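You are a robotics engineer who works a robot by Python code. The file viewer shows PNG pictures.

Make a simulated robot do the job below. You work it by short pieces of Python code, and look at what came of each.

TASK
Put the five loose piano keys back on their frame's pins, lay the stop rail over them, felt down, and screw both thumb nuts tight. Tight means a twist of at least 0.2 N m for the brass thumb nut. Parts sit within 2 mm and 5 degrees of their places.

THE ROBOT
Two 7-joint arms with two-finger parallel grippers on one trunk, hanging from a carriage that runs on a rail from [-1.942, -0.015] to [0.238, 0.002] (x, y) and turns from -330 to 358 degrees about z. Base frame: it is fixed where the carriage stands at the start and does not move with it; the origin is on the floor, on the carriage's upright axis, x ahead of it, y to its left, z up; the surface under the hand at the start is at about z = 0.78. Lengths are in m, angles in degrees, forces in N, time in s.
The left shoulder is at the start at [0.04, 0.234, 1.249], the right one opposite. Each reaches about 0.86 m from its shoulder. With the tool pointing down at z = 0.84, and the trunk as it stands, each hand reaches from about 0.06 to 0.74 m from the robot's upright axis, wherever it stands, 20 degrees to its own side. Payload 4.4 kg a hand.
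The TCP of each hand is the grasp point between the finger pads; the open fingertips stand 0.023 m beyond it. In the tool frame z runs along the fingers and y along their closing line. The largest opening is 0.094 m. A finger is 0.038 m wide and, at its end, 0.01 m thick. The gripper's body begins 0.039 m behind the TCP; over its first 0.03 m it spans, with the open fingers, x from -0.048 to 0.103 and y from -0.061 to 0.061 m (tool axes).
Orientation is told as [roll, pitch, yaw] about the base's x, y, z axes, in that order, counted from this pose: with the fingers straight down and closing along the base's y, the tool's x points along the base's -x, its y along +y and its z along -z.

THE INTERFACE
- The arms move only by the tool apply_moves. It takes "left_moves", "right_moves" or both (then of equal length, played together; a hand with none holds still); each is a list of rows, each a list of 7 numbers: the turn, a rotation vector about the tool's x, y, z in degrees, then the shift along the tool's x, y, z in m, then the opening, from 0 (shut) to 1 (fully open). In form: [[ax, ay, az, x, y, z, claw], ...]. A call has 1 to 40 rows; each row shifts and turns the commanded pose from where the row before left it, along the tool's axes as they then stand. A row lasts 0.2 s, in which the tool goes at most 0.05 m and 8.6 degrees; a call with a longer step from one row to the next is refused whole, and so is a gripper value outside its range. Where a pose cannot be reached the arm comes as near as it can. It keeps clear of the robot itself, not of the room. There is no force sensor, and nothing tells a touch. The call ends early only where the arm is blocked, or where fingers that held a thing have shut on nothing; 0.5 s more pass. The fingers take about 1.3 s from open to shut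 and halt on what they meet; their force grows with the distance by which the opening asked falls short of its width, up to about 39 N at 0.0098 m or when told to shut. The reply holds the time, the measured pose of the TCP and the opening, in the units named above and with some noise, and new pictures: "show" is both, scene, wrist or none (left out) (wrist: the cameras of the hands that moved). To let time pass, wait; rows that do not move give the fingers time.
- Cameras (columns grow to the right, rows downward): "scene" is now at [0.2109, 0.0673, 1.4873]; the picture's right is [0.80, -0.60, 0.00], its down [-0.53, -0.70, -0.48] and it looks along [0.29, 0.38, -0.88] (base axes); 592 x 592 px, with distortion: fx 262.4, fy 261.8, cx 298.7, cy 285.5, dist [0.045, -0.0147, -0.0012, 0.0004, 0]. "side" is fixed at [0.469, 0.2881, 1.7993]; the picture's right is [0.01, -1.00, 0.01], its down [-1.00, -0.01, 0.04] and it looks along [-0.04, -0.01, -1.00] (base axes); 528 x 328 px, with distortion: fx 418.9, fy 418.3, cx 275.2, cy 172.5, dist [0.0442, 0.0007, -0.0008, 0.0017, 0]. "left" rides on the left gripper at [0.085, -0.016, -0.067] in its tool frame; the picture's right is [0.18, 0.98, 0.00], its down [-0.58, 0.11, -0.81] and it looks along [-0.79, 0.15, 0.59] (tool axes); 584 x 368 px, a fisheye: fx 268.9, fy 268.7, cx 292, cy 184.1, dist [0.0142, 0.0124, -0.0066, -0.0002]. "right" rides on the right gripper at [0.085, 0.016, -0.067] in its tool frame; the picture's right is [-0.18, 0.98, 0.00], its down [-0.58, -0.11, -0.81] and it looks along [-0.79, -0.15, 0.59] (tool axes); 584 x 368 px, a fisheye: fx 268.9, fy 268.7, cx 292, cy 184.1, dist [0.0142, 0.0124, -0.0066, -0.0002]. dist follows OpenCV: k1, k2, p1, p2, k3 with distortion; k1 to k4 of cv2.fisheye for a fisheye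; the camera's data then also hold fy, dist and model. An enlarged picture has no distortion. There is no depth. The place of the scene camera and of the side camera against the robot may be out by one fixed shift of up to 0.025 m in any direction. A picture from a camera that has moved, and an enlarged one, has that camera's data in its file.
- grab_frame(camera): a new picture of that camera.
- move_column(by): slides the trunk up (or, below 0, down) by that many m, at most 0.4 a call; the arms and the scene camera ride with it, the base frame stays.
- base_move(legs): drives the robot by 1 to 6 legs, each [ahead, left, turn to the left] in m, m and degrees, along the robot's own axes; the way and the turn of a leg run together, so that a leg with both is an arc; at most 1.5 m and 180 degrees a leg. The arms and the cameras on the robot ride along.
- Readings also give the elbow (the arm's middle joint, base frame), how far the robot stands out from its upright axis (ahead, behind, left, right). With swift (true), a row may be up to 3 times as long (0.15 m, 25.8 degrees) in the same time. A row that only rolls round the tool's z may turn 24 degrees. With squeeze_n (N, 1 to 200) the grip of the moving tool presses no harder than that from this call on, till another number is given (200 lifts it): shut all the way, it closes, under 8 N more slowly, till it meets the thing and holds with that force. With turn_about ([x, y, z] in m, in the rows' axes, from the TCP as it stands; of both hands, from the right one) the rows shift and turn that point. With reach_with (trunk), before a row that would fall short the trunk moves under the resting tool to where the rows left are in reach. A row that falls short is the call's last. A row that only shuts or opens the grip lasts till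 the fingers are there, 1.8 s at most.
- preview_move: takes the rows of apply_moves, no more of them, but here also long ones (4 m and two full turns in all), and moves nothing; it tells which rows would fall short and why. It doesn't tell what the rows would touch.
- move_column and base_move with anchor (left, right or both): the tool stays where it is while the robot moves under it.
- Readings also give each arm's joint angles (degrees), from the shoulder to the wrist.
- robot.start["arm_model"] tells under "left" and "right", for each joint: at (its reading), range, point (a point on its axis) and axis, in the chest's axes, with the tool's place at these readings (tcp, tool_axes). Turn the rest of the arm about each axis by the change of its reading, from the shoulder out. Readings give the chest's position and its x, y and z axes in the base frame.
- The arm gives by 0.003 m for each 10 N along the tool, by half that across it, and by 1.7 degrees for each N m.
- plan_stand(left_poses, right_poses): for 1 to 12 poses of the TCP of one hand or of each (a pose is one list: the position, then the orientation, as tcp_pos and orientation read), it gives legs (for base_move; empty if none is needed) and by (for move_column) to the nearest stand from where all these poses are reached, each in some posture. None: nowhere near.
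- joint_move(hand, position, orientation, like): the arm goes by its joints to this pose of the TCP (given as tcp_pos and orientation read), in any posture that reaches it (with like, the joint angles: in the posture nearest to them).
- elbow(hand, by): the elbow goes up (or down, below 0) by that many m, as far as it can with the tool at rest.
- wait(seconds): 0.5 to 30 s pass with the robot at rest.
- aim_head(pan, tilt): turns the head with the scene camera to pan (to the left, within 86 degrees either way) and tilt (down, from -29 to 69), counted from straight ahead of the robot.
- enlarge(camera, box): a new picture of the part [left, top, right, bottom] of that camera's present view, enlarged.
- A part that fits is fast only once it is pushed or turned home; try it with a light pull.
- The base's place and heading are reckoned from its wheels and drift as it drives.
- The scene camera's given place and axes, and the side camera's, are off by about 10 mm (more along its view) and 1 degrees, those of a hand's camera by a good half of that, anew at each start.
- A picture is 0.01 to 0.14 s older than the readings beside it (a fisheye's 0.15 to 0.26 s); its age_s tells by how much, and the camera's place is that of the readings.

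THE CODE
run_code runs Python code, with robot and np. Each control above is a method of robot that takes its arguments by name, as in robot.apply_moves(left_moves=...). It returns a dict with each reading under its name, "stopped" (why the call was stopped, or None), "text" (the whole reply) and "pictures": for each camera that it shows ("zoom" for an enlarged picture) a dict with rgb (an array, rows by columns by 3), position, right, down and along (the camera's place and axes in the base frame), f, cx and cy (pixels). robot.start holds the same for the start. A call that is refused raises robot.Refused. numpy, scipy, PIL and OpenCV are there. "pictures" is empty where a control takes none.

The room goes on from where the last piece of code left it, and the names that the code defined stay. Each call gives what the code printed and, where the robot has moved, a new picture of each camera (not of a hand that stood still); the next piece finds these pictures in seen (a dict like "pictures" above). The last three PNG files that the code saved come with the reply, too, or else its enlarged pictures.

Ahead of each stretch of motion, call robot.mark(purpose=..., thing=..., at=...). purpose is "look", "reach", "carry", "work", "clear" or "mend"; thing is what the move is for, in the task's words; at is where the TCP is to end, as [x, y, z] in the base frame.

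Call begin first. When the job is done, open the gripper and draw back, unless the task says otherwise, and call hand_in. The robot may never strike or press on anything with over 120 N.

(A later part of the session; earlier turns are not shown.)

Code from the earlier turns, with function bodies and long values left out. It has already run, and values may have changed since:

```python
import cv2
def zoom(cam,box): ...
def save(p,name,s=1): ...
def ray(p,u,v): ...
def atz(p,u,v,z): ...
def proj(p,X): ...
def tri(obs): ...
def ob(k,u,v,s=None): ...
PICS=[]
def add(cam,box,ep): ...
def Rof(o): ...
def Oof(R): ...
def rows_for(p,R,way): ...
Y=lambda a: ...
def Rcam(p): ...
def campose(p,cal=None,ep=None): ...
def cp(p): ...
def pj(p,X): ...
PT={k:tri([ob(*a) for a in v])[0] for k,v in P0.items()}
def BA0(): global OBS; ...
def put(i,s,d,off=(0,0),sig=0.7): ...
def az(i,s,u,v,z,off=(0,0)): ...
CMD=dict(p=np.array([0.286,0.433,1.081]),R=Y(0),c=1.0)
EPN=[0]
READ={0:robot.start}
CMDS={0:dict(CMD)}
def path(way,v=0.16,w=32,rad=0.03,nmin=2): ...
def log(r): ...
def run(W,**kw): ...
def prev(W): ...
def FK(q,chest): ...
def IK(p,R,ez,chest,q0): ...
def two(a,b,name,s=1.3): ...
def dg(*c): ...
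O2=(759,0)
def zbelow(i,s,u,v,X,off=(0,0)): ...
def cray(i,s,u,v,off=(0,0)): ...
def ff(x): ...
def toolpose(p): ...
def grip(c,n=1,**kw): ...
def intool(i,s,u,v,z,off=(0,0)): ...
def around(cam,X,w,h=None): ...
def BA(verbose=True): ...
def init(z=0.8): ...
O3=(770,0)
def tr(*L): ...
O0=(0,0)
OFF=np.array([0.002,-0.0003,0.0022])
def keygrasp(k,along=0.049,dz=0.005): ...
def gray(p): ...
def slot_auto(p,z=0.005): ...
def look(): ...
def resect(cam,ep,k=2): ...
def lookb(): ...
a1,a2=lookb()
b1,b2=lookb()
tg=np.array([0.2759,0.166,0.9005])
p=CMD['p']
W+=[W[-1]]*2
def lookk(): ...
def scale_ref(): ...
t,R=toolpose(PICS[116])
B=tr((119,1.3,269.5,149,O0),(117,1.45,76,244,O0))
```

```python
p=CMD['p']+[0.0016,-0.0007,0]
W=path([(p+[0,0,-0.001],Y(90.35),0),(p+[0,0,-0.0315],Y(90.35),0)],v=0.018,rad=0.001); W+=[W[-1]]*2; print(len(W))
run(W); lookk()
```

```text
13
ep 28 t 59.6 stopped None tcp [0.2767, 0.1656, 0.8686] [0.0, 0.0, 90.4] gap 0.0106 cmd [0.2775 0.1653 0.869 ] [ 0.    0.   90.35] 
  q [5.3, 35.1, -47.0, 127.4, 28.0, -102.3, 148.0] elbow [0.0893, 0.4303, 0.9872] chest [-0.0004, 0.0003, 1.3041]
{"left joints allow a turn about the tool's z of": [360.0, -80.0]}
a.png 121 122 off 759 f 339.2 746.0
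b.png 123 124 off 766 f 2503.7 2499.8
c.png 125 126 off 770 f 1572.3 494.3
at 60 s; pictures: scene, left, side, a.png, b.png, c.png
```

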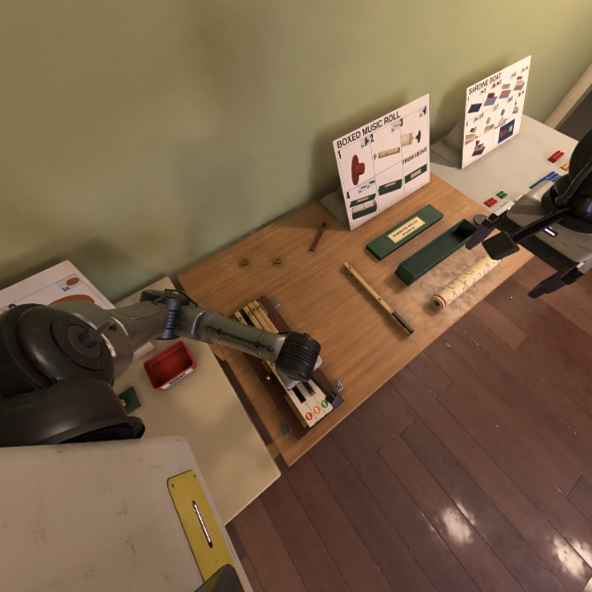

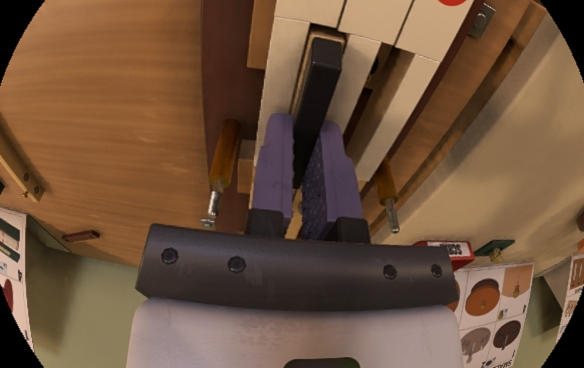

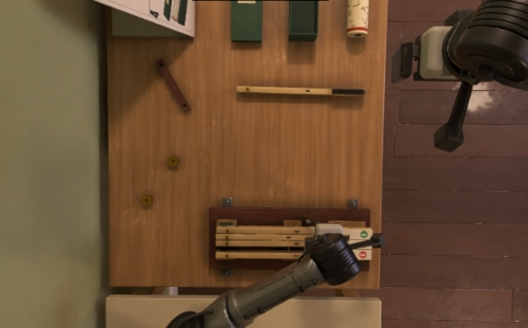

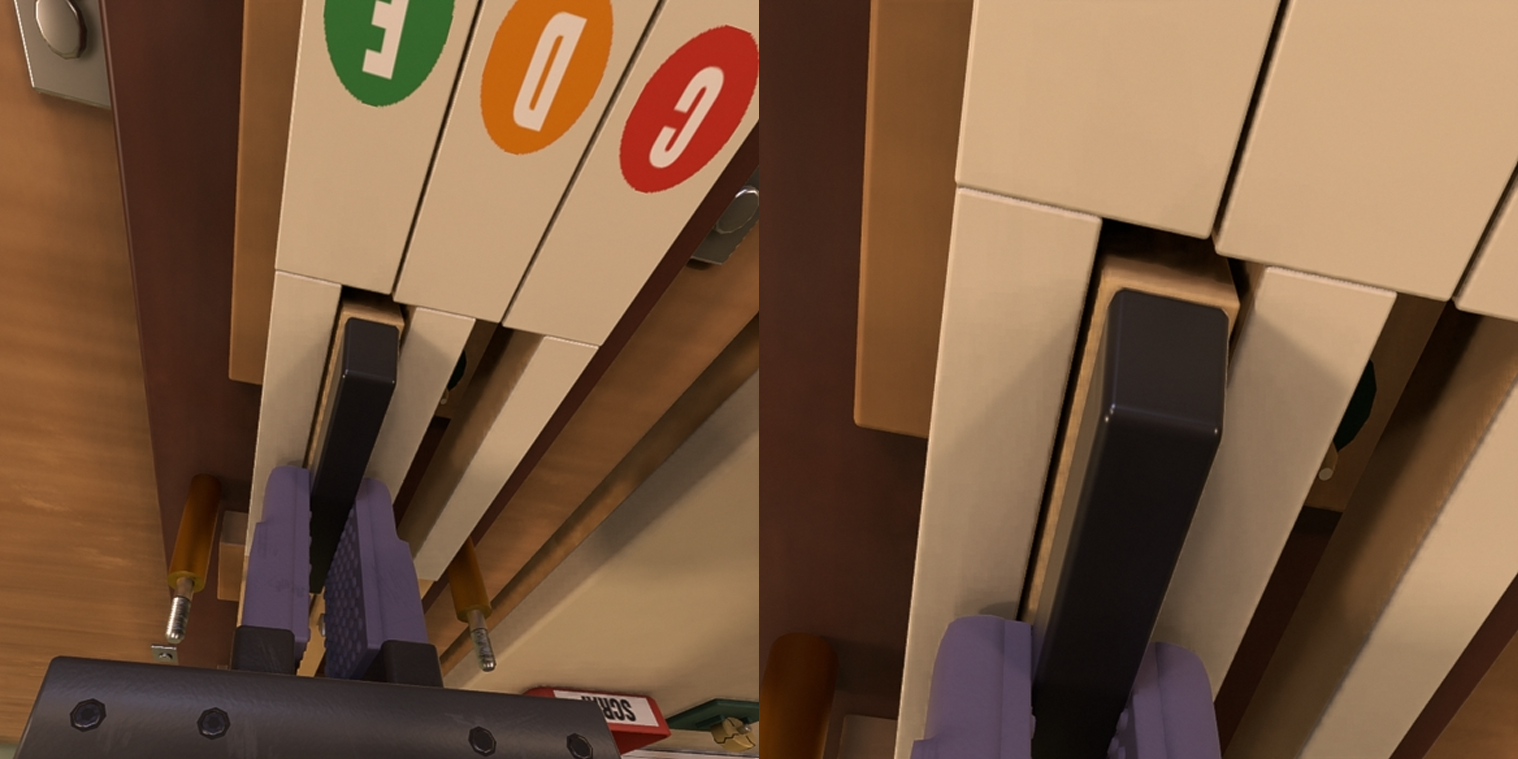

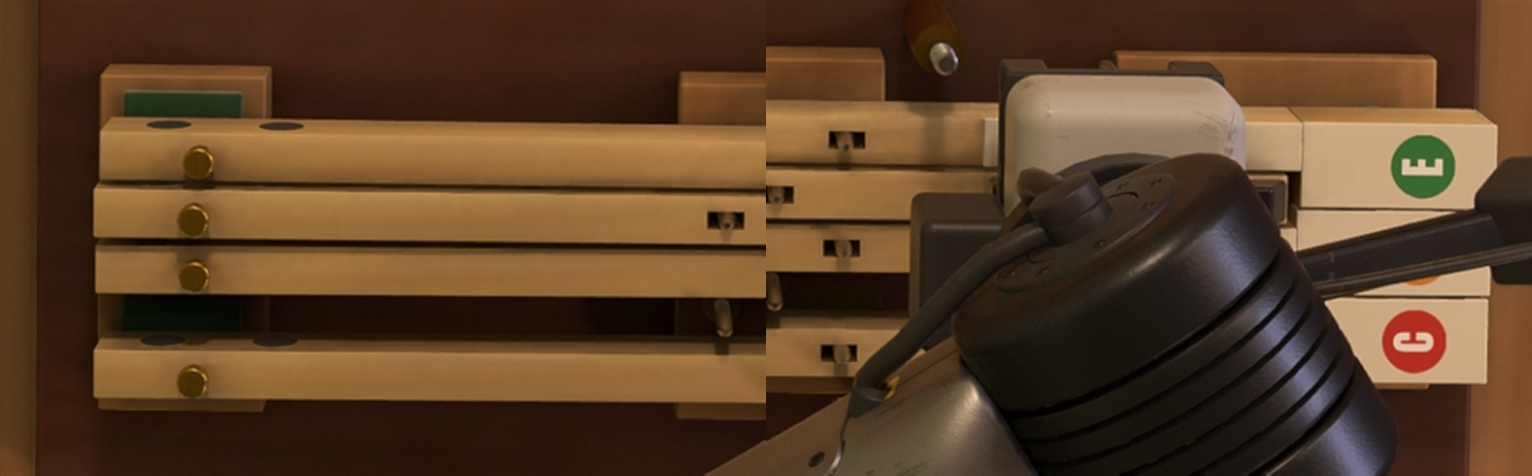

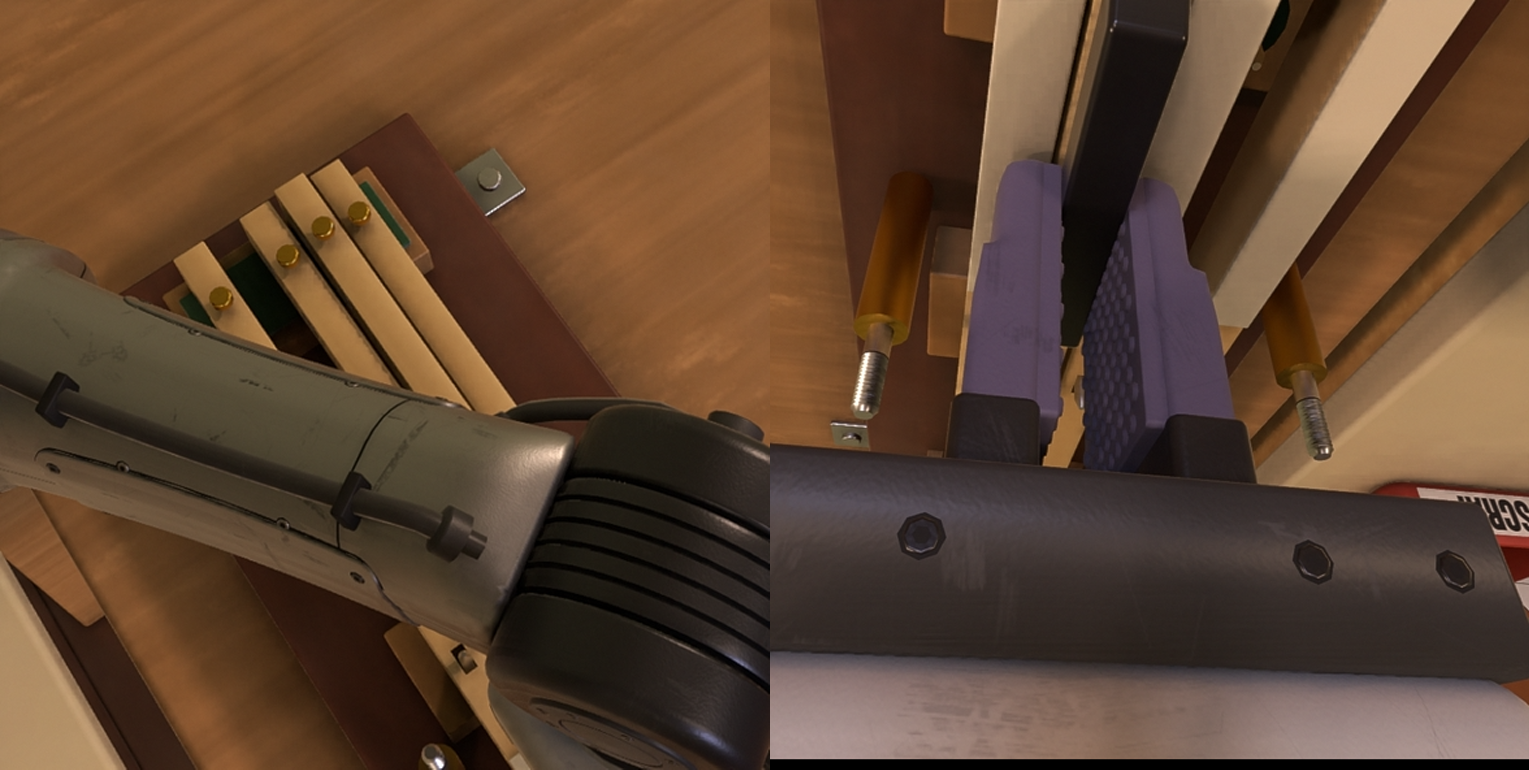

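```python
p=CMD['p']
robot.mark(purpose='clear',thing='first black piano key',at=[float(p[0]),float(p[1]),0.9])
grip(0.2)
g,yw=keygrasp('B2',-0.077,0.025); g=g+[-0.0015,0,0]
W=path([([p[0],p[1],0.902],CMD['R'],.2),([g[0],g[1],0.87],Y(yw),.27),(g,Y(yw),.27)],v=0.15,rad=0.02); W+=[W[-1]]*2; print(g,yw,len(W))
prev(W+[(q,Y(90.3),.2) for q in([0.614,0.127,0.87],[0.36,0.165,0.929],[0.249,0.165,0.929],[0.249,0.165,0.867])])
robot.mark(purpose='reach',thing='second black piano key',at=g.tolist())
run(W); look()
```

```text
ep 29 t 61.2 stopped None tcp [0.2767, 0.1656, 0.8686] [0.1, 0.1, 90.5] gap 0.0184 cmd [0.2775 0.1653 0.869 ] [ 0.    0.   90.35] 
  q [5.3, 35.0, -47.0, 127.4, 28.0, -102.3, 148.0] elbow [0.0893, 0.4303, 0.9872] chest [-0.0003, 0.0004, 1.3041]
{"left joints allow a turn about the tool's z of": [360.0, -80.0]}
[0.6128 0.1262 0.826 ] 89.29385279813926 17
every row is in reach
ep 30 t 64.6 stopped None tcp [0.6112, 0.126, 0.8248] [0.1, -0.1, 89.4] gap 0.0245 cmd [0.6128 0.1262 0.826 ] [ 0.    0.   89.29] 
  q [44.6, 7.0, -44.9, 49.7, 34.0, -82.8, 116.7] elbow [0.3188, 0.2599, 1.0521] chest [-0.0002, 0.0004, 1.304]
{"left joints allow a turn about the tool's z of": [300.0, -80.0]}
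a.png 127 128 off 759 f 471.3 897.8
b.png 129 130 off 770 f 1573.6 2499.8
at 65 s; pictures: scene, left, side, a.png, b.png
```

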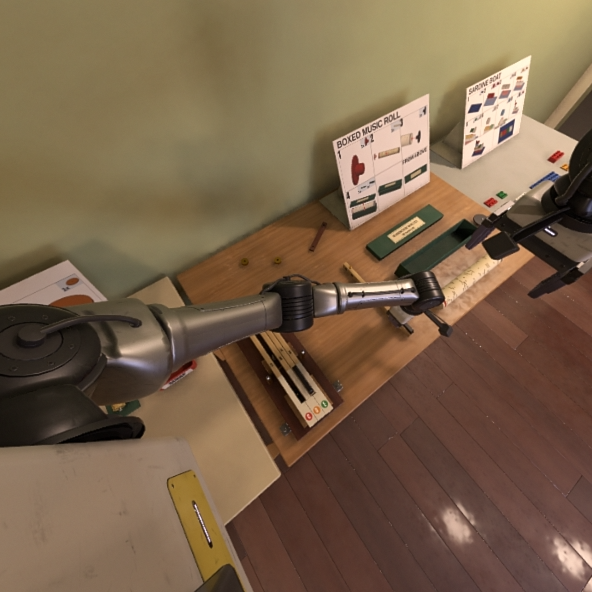

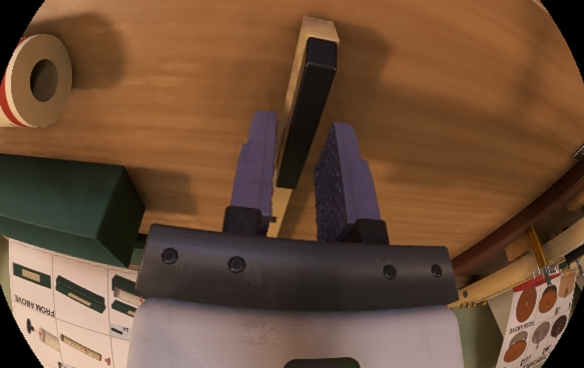

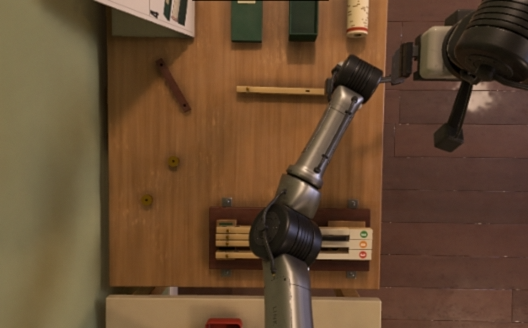

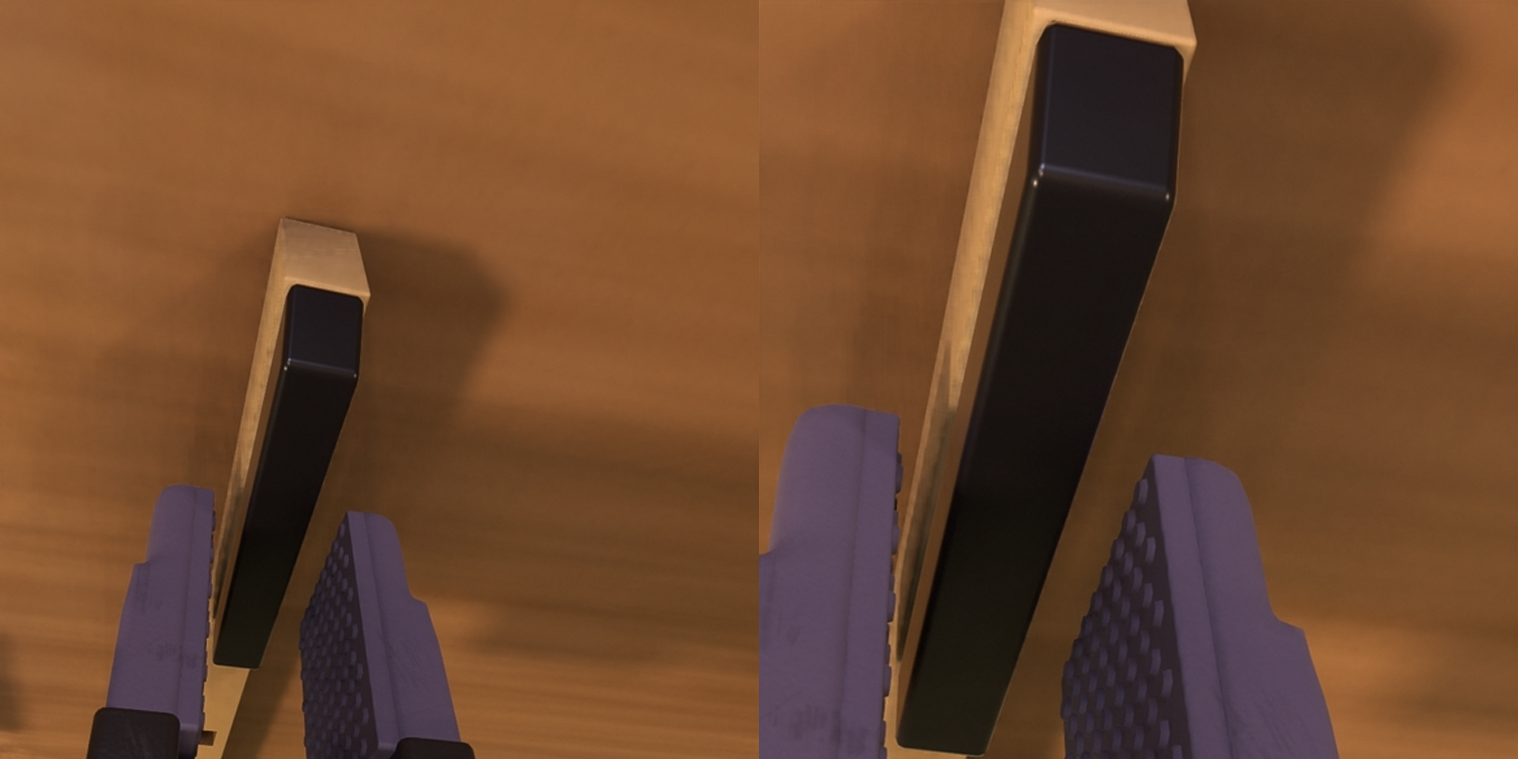

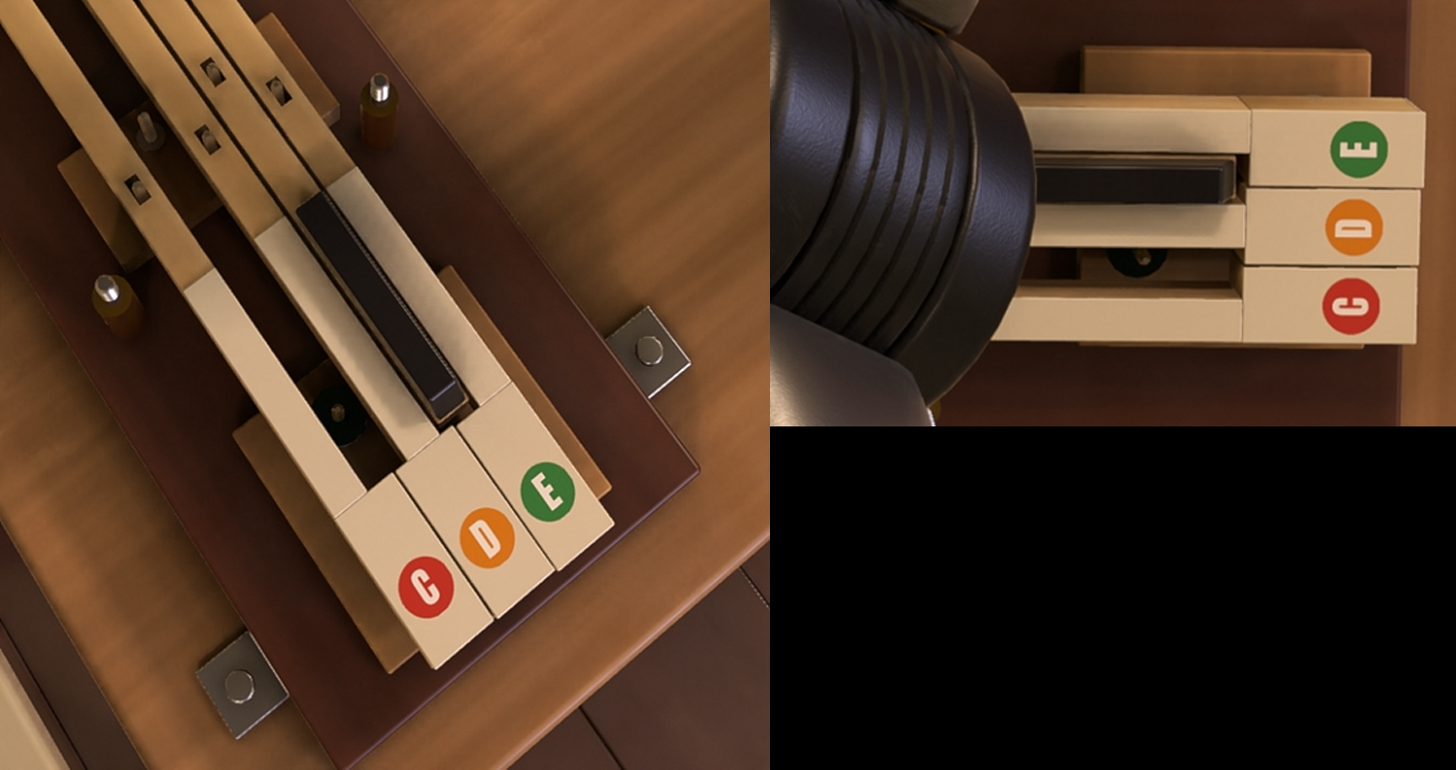

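```python
q=CMD['p']+[0.0022,0,0.0005]
run([(q,CMD['R'],0.2),(q,CMD['R'],0),(q,CMD['R'],0)])
a1,a2=lookb()
def shift(p,ref,box,m=50):
    x0,y0,x1,y1=box; r=cv2.matchTemplate(gray(p)[y0-m:y1+m,x0-m:x1+m],gray(ref)[y0:y1,x0:x1],cv2.TM_CCOEFF_NORMED); _,mx,_,l=cv2.minMaxLoc(r); return l[0]-m,l[1]-m,round(mx,2)
sh=shift(a1,PICS[109],(250,190,380,350)); print(sh)
assert 0.0098<READ[EPN[0]]['left_finger_gap']<0.0113 and abs(sh[0])<6 and abs(sh[1])<20
tg=np.array([0.2492,0.1653-sh[1]*0.0001,0.9005]); p=CMD['p']
W=path([([p[0],p[1],0.86],CMD['R'],0),([0.36,tg[1],0.929],Y(90.35),0),([tg[0],tg[1],0.927],Y(90.35),0),(tg,Y(90.35),0)],v=0.10,rad=0.018); W+=[W[-1]]*2; print(len(W),tg)
prev(W)
robot.mark(purpose='carry',thing='second black piano key',at=[float(tg[0]),float(tg[1]),0.869])
run(W); lookk()
```

```text
ep 31 t 65.7 stopped None tcp [0.6143, 0.126, 0.8255] [0.0, -0.1, 89.4] gap 0.0102 cmd [0.615  0.1262 0.8265] [ 0.    0.   89.29] 
  q [45.1, 6.6, -44.9, 48.7, 34.0, -82.6, 116.4] elbow [0.3218, 0.2557, 1.0558] chest [-0.0001, 0.0003, 1.304]
{"left joints allow a turn about the tool's z of": [300.0, -80.0]}
(-4, 13, 0.99)
25 [0.2492 0.164  0.9005]
every row is in reach
ep 32 t 70.9 stopped None tcp [0.2465, 0.1633, 0.8989] [-0.1, 0.1, 90.4] gap 0.0102 cmd [0.2492 0.164  0.9005] [ 0.    0.   90.35] 
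  q [3.6, 36.1, -47.2, 135.3, 27.8, -107.3, 151.7] elbow [0.0819, 0.435, 0.9905] chest [-0.0003, 0.0004, 1.304]
{"left joints allow a turn about the tool's z of": [360.0, -40.0]}
a.png 133 134 off 759 f 339.2 746.0
b.png 135 136 off 766 f 2503.7 2499.8
c.png 137 138 off 770 f 1572.3 494.3
at 71 s; pictures: scene, left, side, a.png, b.png, c.png
```

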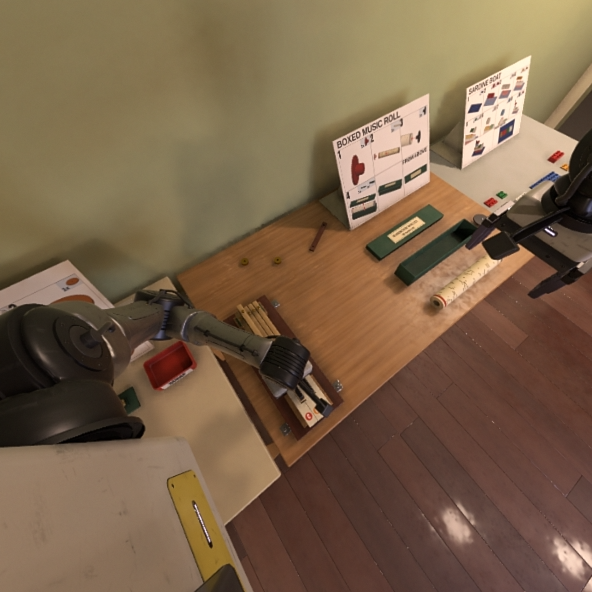

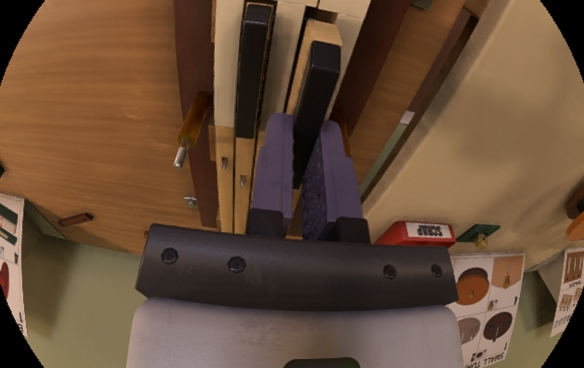

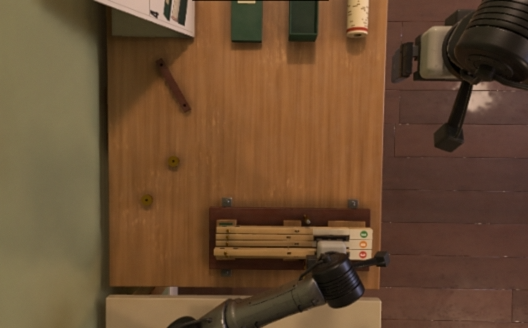

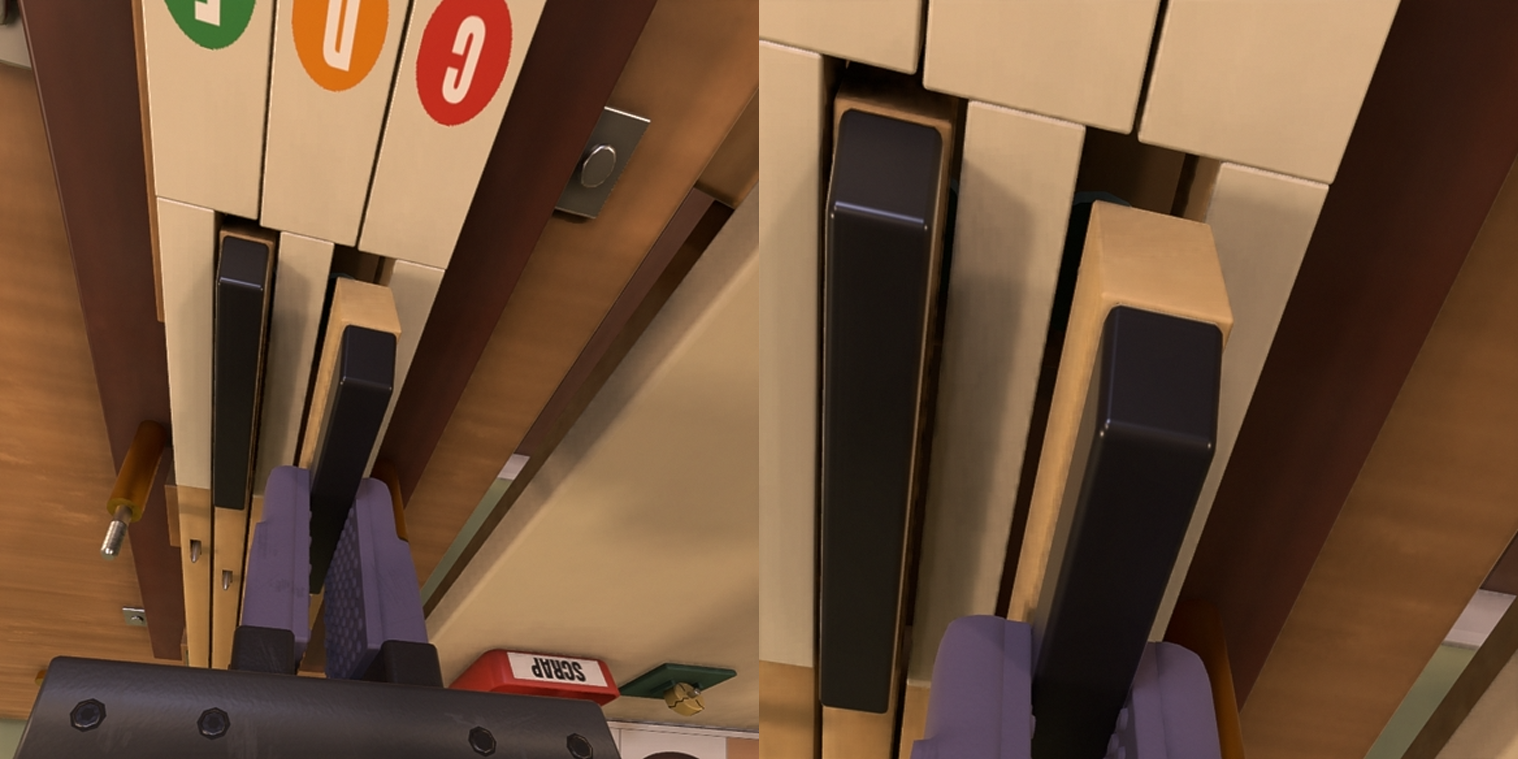

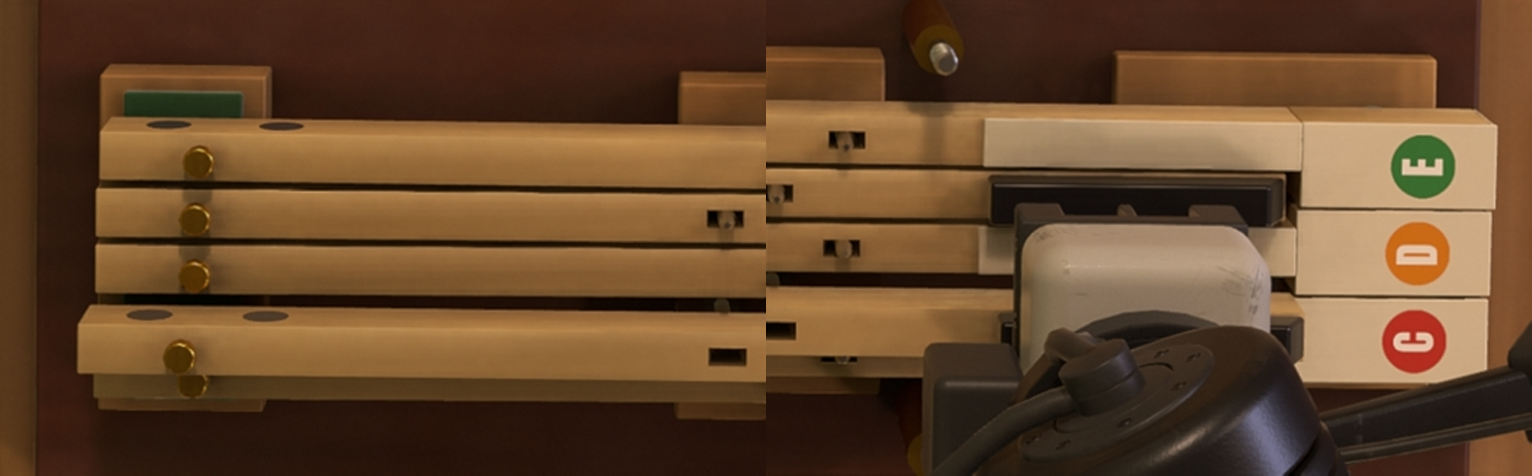

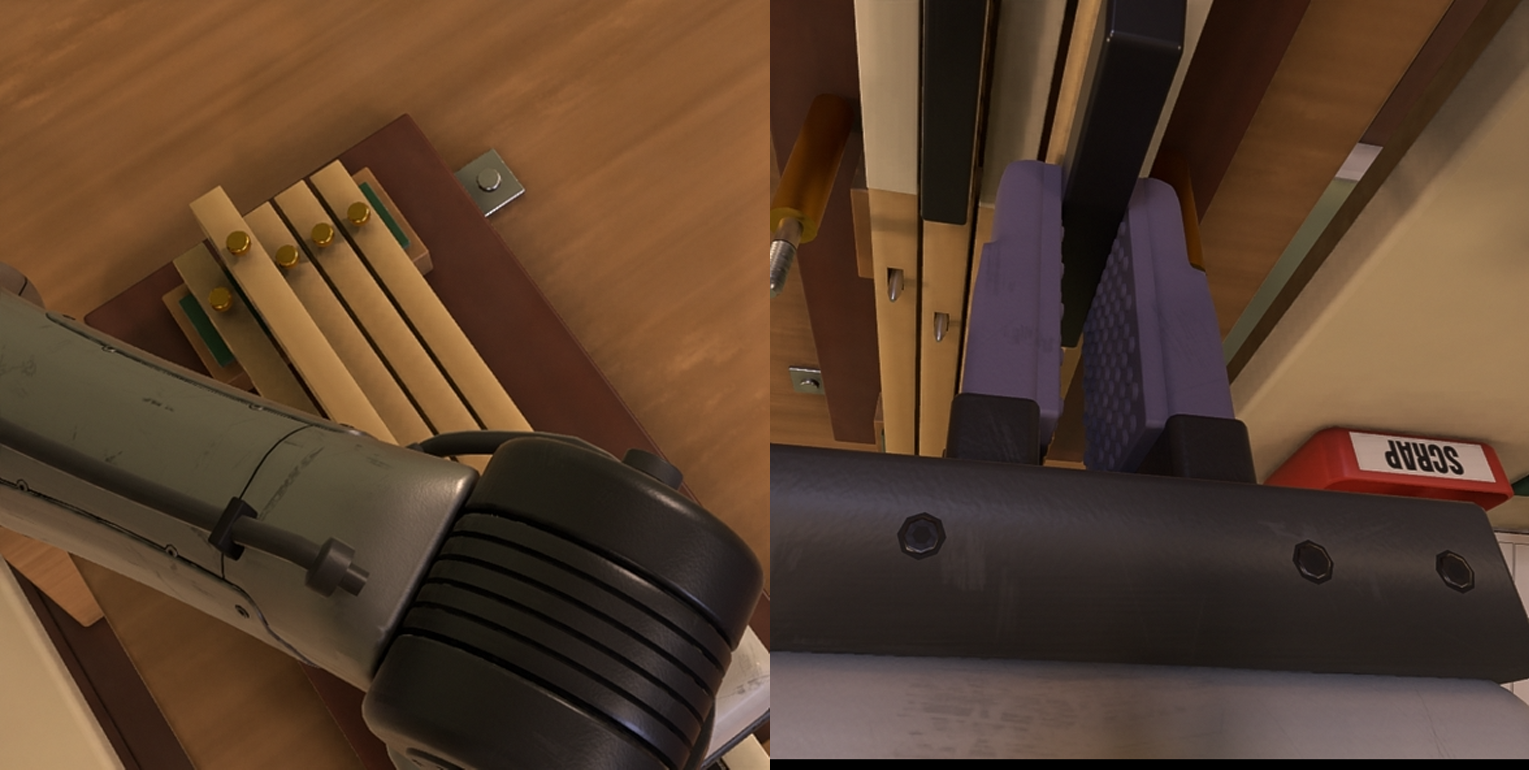

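```python
put(134,1.3,dict(nE=(823,55),nDp=(969,100),nDm=(1085,126),nC=(1222,162)),off=O2,sig=2)
put(133,1.3,dict(nEo=(156,197),studP=(107,555)),sig=1)
put(138,1.3,dict(tE=(892,302),tDs=(938,342)),off=O3,sig=1)
resect('left',32)
t,R=toolpose(PICS[134]); print(t,Oof(R))
B=tr((137,1.3,205,195,O0),(135,1.45,78,348,O0)); print('back',B)
for z in(0.871,0.873):
    print(z,'slot',az(135,1.45,727.5,357,z),'back',az(135,1.45,78,348,z),'front',(az(134,1.3,1100,294,z,O2)+az(134,1.3,1233,321,z,O2))/2)
print('slot by hand',t+R@[-0.0793,-0.0003,0.0237],'pins',PT['tCs'],PT['ftCs'],'D# slot',az(135,1.45,725.5,218.5,0.84),PT['tDs'])
print('D# back',tr((137,1.3,289.5,189,O0),(135,1.45,97,213,O0)))
```

```text
resect left 32 [-0.22 -0.09  0.01] [0.63 0.1  0.77] max 1.9
[0.2457 0.1644 0.8967] [ 0.0404  0.2673 90.3745]
back (array([0.2442, 0.4091, 0.8719]), [np.float64(0.0003302030587669277), np.float64(0.0003302030587670568)])
0.871 slot [0.2439 0.2429 0.871 ] back [0.2438 0.4095 0.871 ] front [0.2459 0.1091 0.871 ]
0.873 slot [0.2444 0.243  0.873 ] back [0.2442 0.4092 0.873 ] front [0.2463 0.1083 0.873 ]
slot by hand [0.2455 0.2436 0.8727] pins [0.2454 0.2427 0.847 ] [0.2456 0.1314 0.8235] D# slot [0.2734 0.2428 0.84  ] [0.2736 0.2428 0.8471]
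D# back (array([0.2728, 0.4087, 0.8403]), [np.float64(0.00048126769238922935), np.float64(0.00048126769238915655)])
at 71 s; pictures: none, as the robot has not moved
```

```python
p=CMD['p']+[0.0002,-0.0003,0]
W=path([(p+[0,0,-0.001],Y(90.35),0),(p+[0,0,-0.0307],Y(90.35),0)],v=0.018,rad=0.001); W+=[W[-1]]; print(len(W))
run(W); lookk()
```

```text
12
ep 33 t 73.3 stopped None tcp [0.2491, 0.1626, 0.8695] [-0.1, 0.1, 90.4] gap 0.0102 cmd [0.2494 0.1637 0.8698] [ 0.    0.   90.35] 
  q [2.6, 36.4, -48.9, 130.9, 25.7, -102.0, 150.6] elbow [0.0748, 0.4385, 0.9917] chest [-0.0003, 0.0004, 1.3042]
{"left joints allow a turn about the tool's z of": [360.0, -80.0]}
a.png 139 140 off 759 f 339.2 746.0
b.png 141 142 off 766 f 2503.7 2499.8
c.png 143 144 off 770 f 1572.3 494.3
at 73 s; pictures: scene, left, side, a.png, b.png, c.png
```

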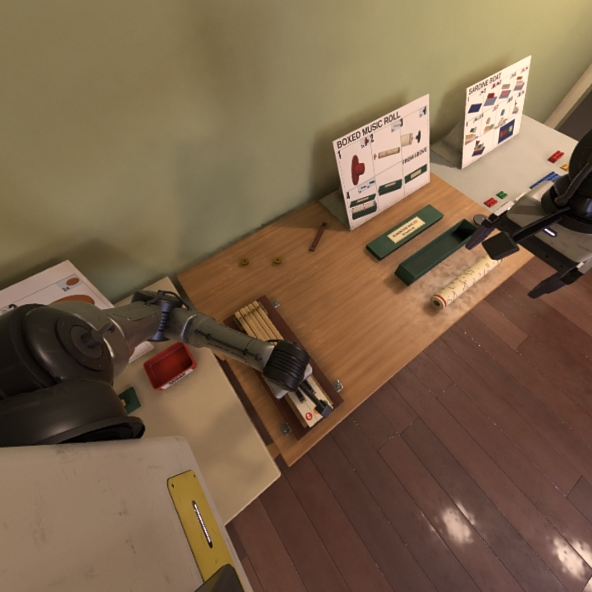

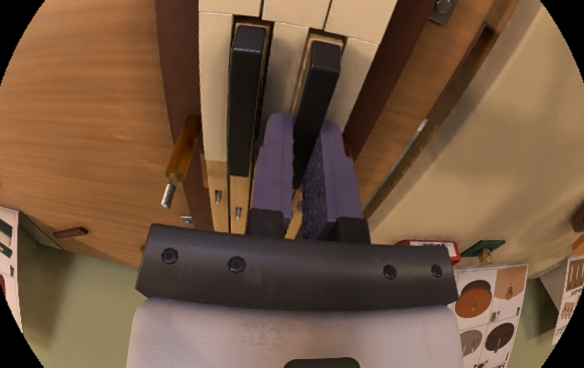

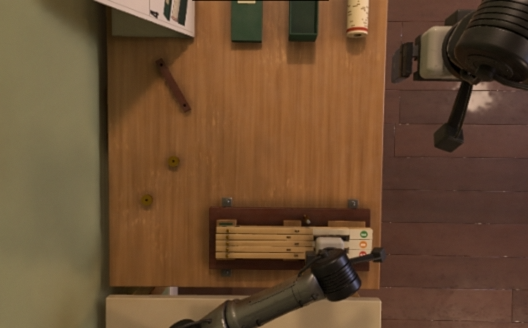

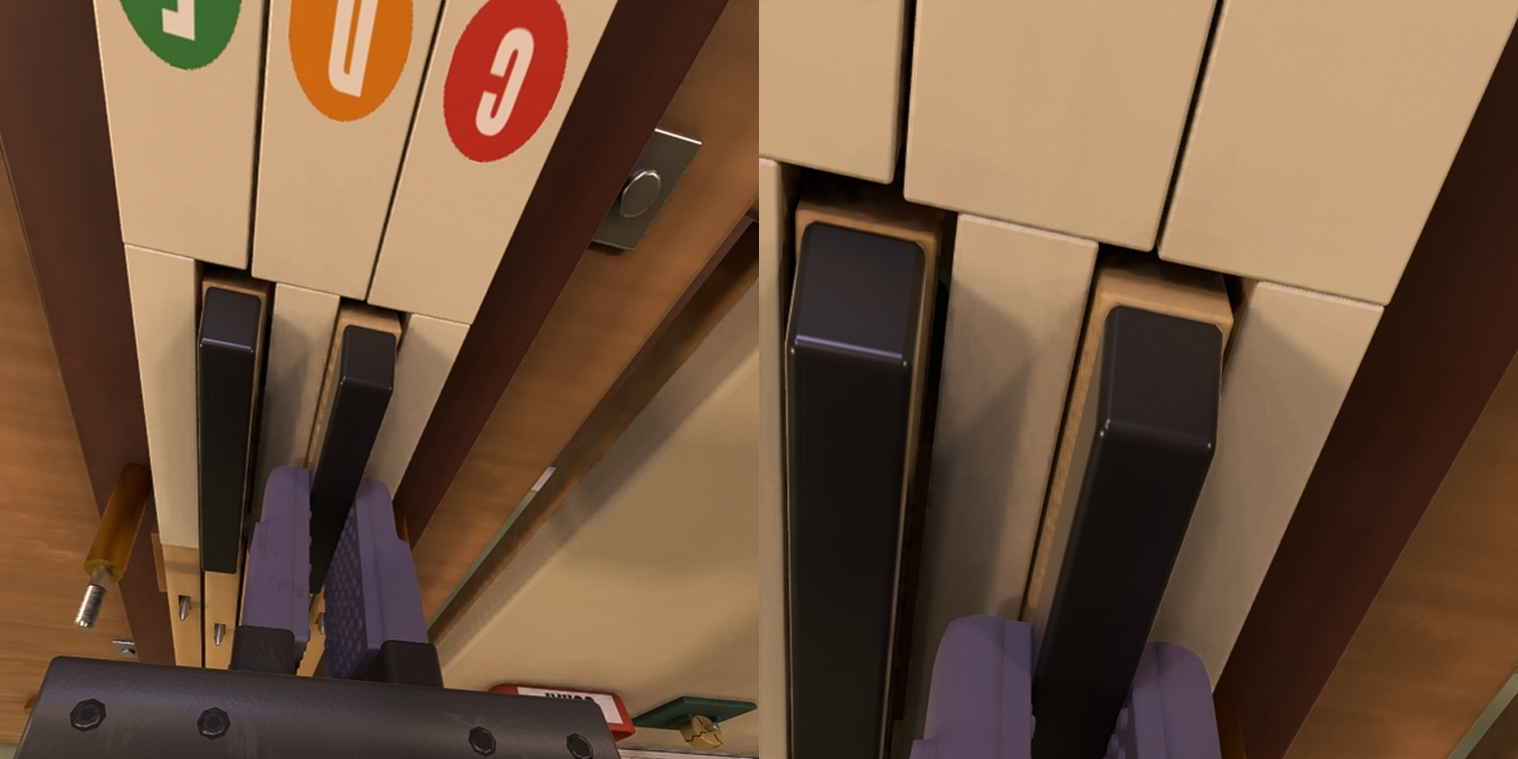

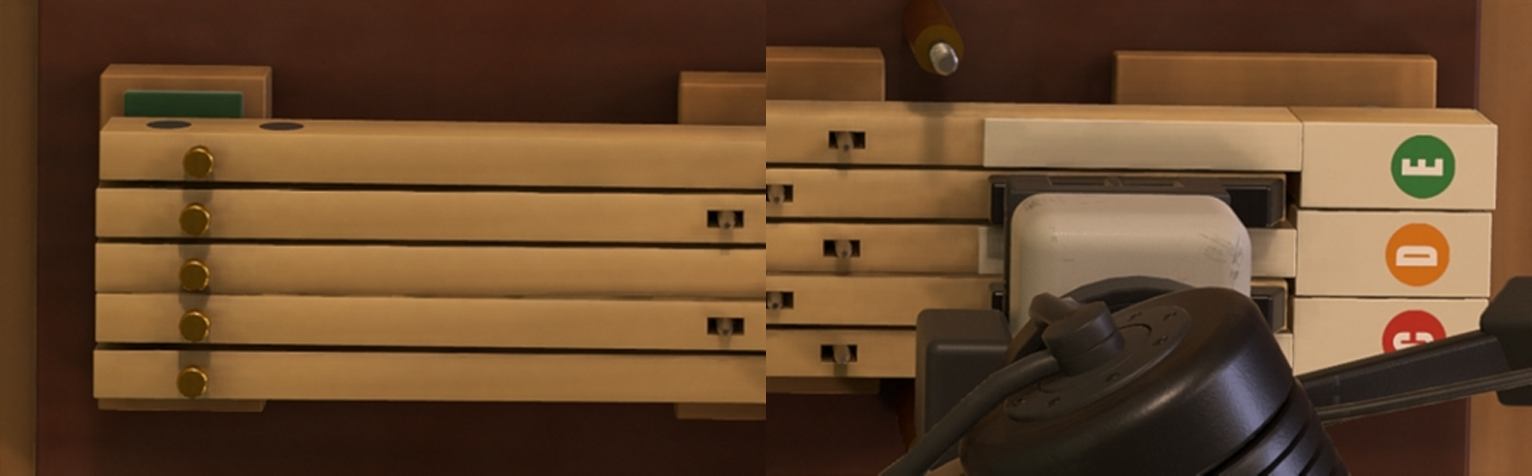

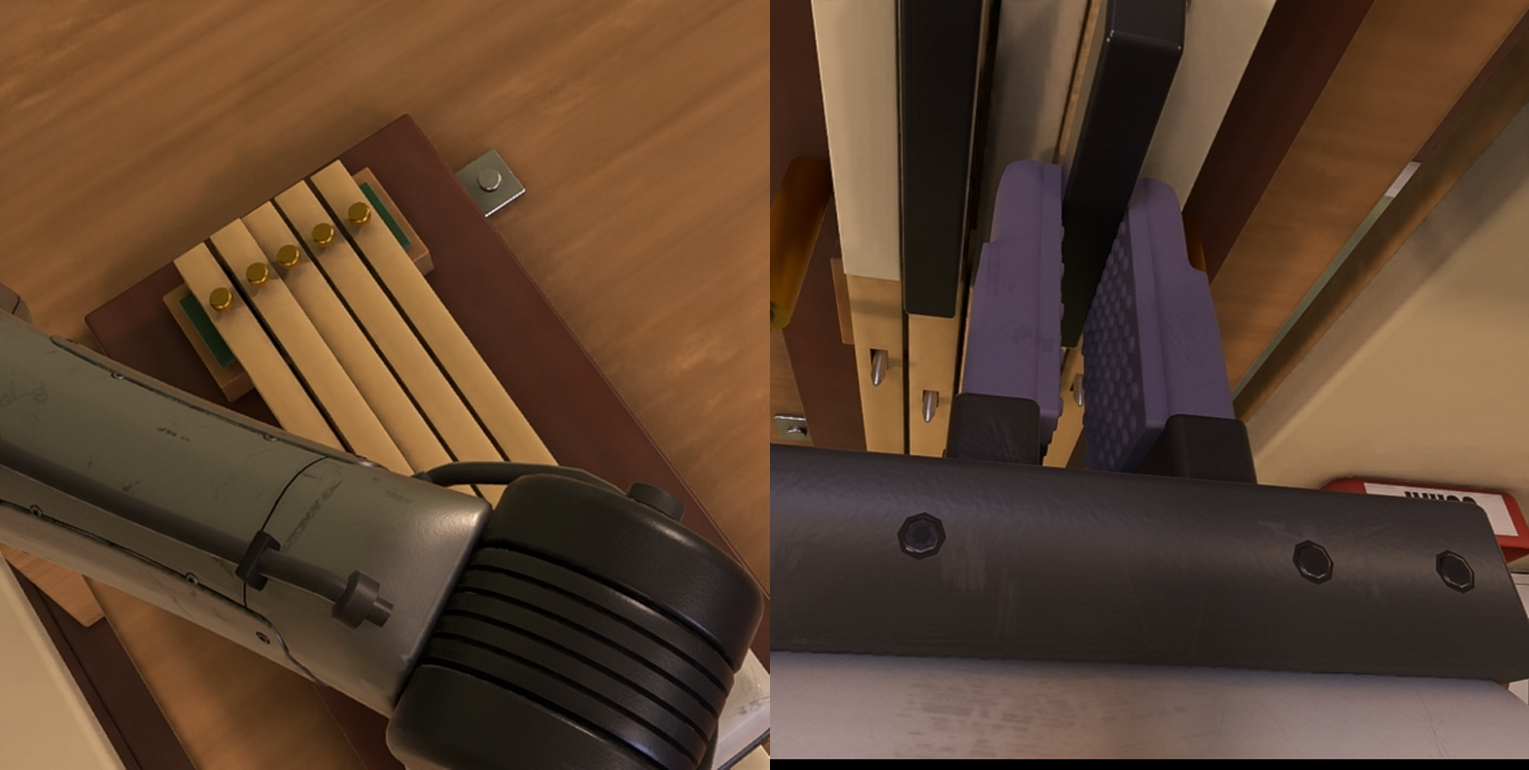

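```python
for k in('nE','nEo','nDp','nDm','nC'): pass
put(108,1.3,dict(nE=(1249,153),nEo=(1250,110),nDp=(1245,204),nDm=(1245,247),nC=(1242,300)),off=O3,sig=1)
put(126,1.3,dict(studP=(864,414),studM=(1323,457)),off=O3,sig=1)
put(122,1.3,dict(nE=(1102,218),nDp=(1269,267),nDm=(1396,292),nEo=(956,186),ftCs=(1326,474)),off=O2,sig=2)
res=BA(False)
for k in('studP','studM','r1','r2','nut1','nut2','tC'): print(k,PT[k])
print('post',zbelow(84,1.3,140,173,PT['studP']),zbelow(99,1.3,648,274,PT['studM']),zbelow(56,1.3,1078,448,PT['studP'],O2),'thread start',zbelow(56,1.3,1115,502,PT['studP'],O2))
z=PT['r1'][2]; C=[az(3,1.7,*q,z) for q in[(320,344),(405,323),(591,706),(520,720)]]; print(C,np.linalg.norm(C[0]-C[1]),np.linalg.norm(C[1]-C[2]))
print('rail bottom',zbelow(3,1.7,320,317,C[0]),zbelow(3,1.7,404,295,C[1]),'hole',np.linalg.norm(az(3,1.7,364,381,z)-az(3,1.7,403,378,z)),np.linalg.norm(PT['r1']-PT['r2']),np.linalg.norm(PT['studP']-PT['studM']))
d=PT['r2']-PT['r1']; d[2]=0; d/=np.linalg.norm(d); ywr=np.degrees(np.arctan2(d[1],d[0]))
gr=PT['r1']+d*0.011; gr[2]=0.8015; gr=gr+OFF; print(gr,ywr)
ch=np.array(READ[EPN[0]]['chest position']); q0=np.array(READ[EPN[0]]['left_joint angles'])
print(IK(gr,Y(ywr),-.24,ch,np.array([45,20,-45,40,34,-80,60.])))
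p=CMD['p']
prev([([p[0],p[1],0.905],CMD['R'],.17),([0.4,0.33,0.9],Y(60),.3),([gr[0],gr[1],0.84],Y(ywr),.35),(gr,Y(ywr),.35),([gr[0],gr[1],0.85],Y(ywr),.2),([0.3,0.3,0.902],Y(5),.2),([0.22,0.2,0.902],Y(0),.2),([0.22,0.2,0.868],Y(0),.2)])
```

```text
side [-0.25 -0.27 -0.49] [8.6 1.4 7.5]
scene [-0.41 -0.8  -0.7 ] [-1.9  2.8 -1.8]
left [-0.05 -0.5  -0.05] [-0.9 -4.5 -8. ]
n 337 median px 0.45 worst [(('wDs', 97), 1.9), (('s9', 64), 1.7), (('ivD1', 31), 2.3), (('kCm', 8), 1.6), (('b2', 0), 1.5), (('ivD1', 8), 1.4), (('tE', 1), 1.4), (('ftC', 0), 1.3)]
studP [0.3139 0.2012 0.8694]
studM [0.2061 0.2008 0.8695]
r1 [0.5756 0.494  0.7883]
r2 [0.669  0.549  0.7883]
nut1 [0.4427 0.5199 0.7914]
nut2 [0.3486 0.583  0.7914]
tC [0.2316 0.2251 0.8484]
post [0.3142 0.2011 0.8446] [0.2059 0.2004 0.8463] [0.3136 0.2008 0.8462] thread start [0.3138 0.201  0.8539]
[array([0.5681, 0.4796, 0.7883]), array([0.5593, 0.4949, 0.7883]), array([0.6767, 0.5636, 0.7883]), array([0.6852, 0.5487, 0.7883])] 0.01762615939034332 0.13601929180196665
rail bottom [0.5681 0.4796 0.781 ] [0.5593 0.4948 0.7808] hole 0.007834165624949496 0.10836537344393894 0.10780118791910633
[0.5871 0.4993 0.8037] 30.480277704828932
(array([ 45.3479,  18.9689,  17.8196,  26.9344,  -0.013 , -75.2383,   4.6778]), np.float64(0.001449409510402089), array([0.3103, 0.3656, 1.0787]))
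every row is in reach
at 73 s; pictures: scene, side
```

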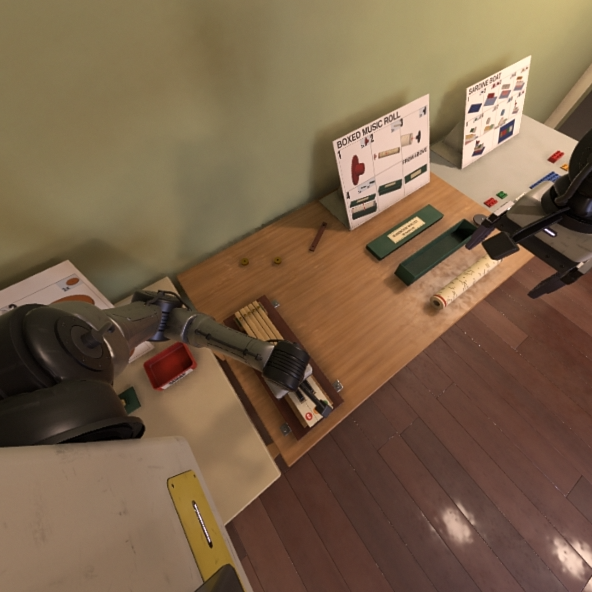

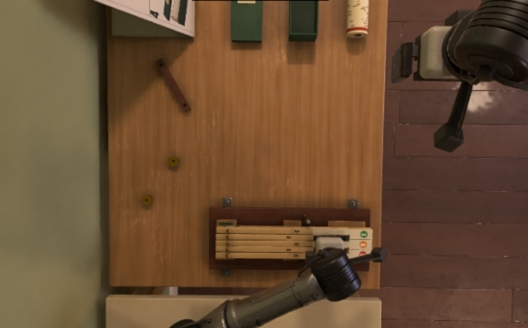

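```python
for i in(55,66,81,116,134):
    t,R=toolpose(PICS[i]); c=CMDS[PICS[i]['ep']]; print(PICS[i]['ep'],c['p']-t,Oof(c['R'])-Oof(R))
gr=PT['r1']+d*0.011+[0.002,-0.0005,0]; gr[2]=0.806
p=CMD['p']
W=path([([p[0],p[1],0.912],CMD['R'],.17),([0.35,0.265,0.908],Y(70),.25),([gr[0],gr[1],0.845],Y(ywr),.36),(gr,Y(ywr),.36)],v=0.16,rad=0.02)
W=[(a,b,max(c,.17)) for a,b,c in W]; W+=[W[-1]]*2; print(len(W))
prev(W)
robot.mark(purpose='clear',thing='second black piano key',at=[float(p[0]),float(p[1]),0.91])
grip(0.17)
robot.mark(purpose='reach',thing='stop rail',at=gr.tolist())
run(W); e=EPN[0]
two(add('left',[200,60,420,240],e),add('left',[250,90,370,230],e),'a.png')
two(add('scene',[254,341,353,440],e),add('side',[288,215,376,270],e),'b.png')
```

```text
6 [ 0.002  -0.0009  0.0008] [-0.4572  0.0342 -0.0776]
10 [ 0.0022 -0.0005  0.0019] [-0.0031 -0.2979 -0.0922]
15 [ 0.0019 -0.0017  0.0021] [-0.0274  0.0918  0.0612]
27 [ 0.0038 -0.0004  0.0024] [-0.0702  0.0217  0.0739]
32 [ 0.0033 -0.0009  0.0029] [-0.0158 -0.0938  0.034 ]
21
every row is in reach
ep 34 t 74.1 stopped None tcp [0.2491, 0.1626, 0.8694] [-0.1, 0.2, 90.4] gap 0.0162 cmd [0.2494 0.1637 0.8698] [ 0.    0.   90.35] 
  q [2.6, 36.4, -48.9, 130.9, 25.7, -102.0, 150.5] elbow [0.0748, 0.4385, 0.9917] chest [-0.0002, 0.0004, 1.3043]
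{"left joints allow a turn about the tool's z of": [360.0, -80.0]}
ep 35 t 78.5 stopped None tcp [0.5861, 0.4978, 0.8056] [0.0, 0.1, 30.5] gap 0.0332 cmd [0.5871 0.4991 0.806 ] [ 0.    0.   30.48] 
  q [48.0, 32.0, -44.1, 28.6, 56.0, -68.8, 19.2] elbow [0.2992, 0.4154, 1.0978] chest [-0.0003, 0.0005, 1.304]
{"left joints allow a turn about the tool's z of": [190.0, -150.0]}
a.png 145 146 off 759 f 623.0 1056.6
b.png 147 148 off 770 f 1573.6 2499.8
at 78 s; pictures: scene, left, side, a.png, b.png
```

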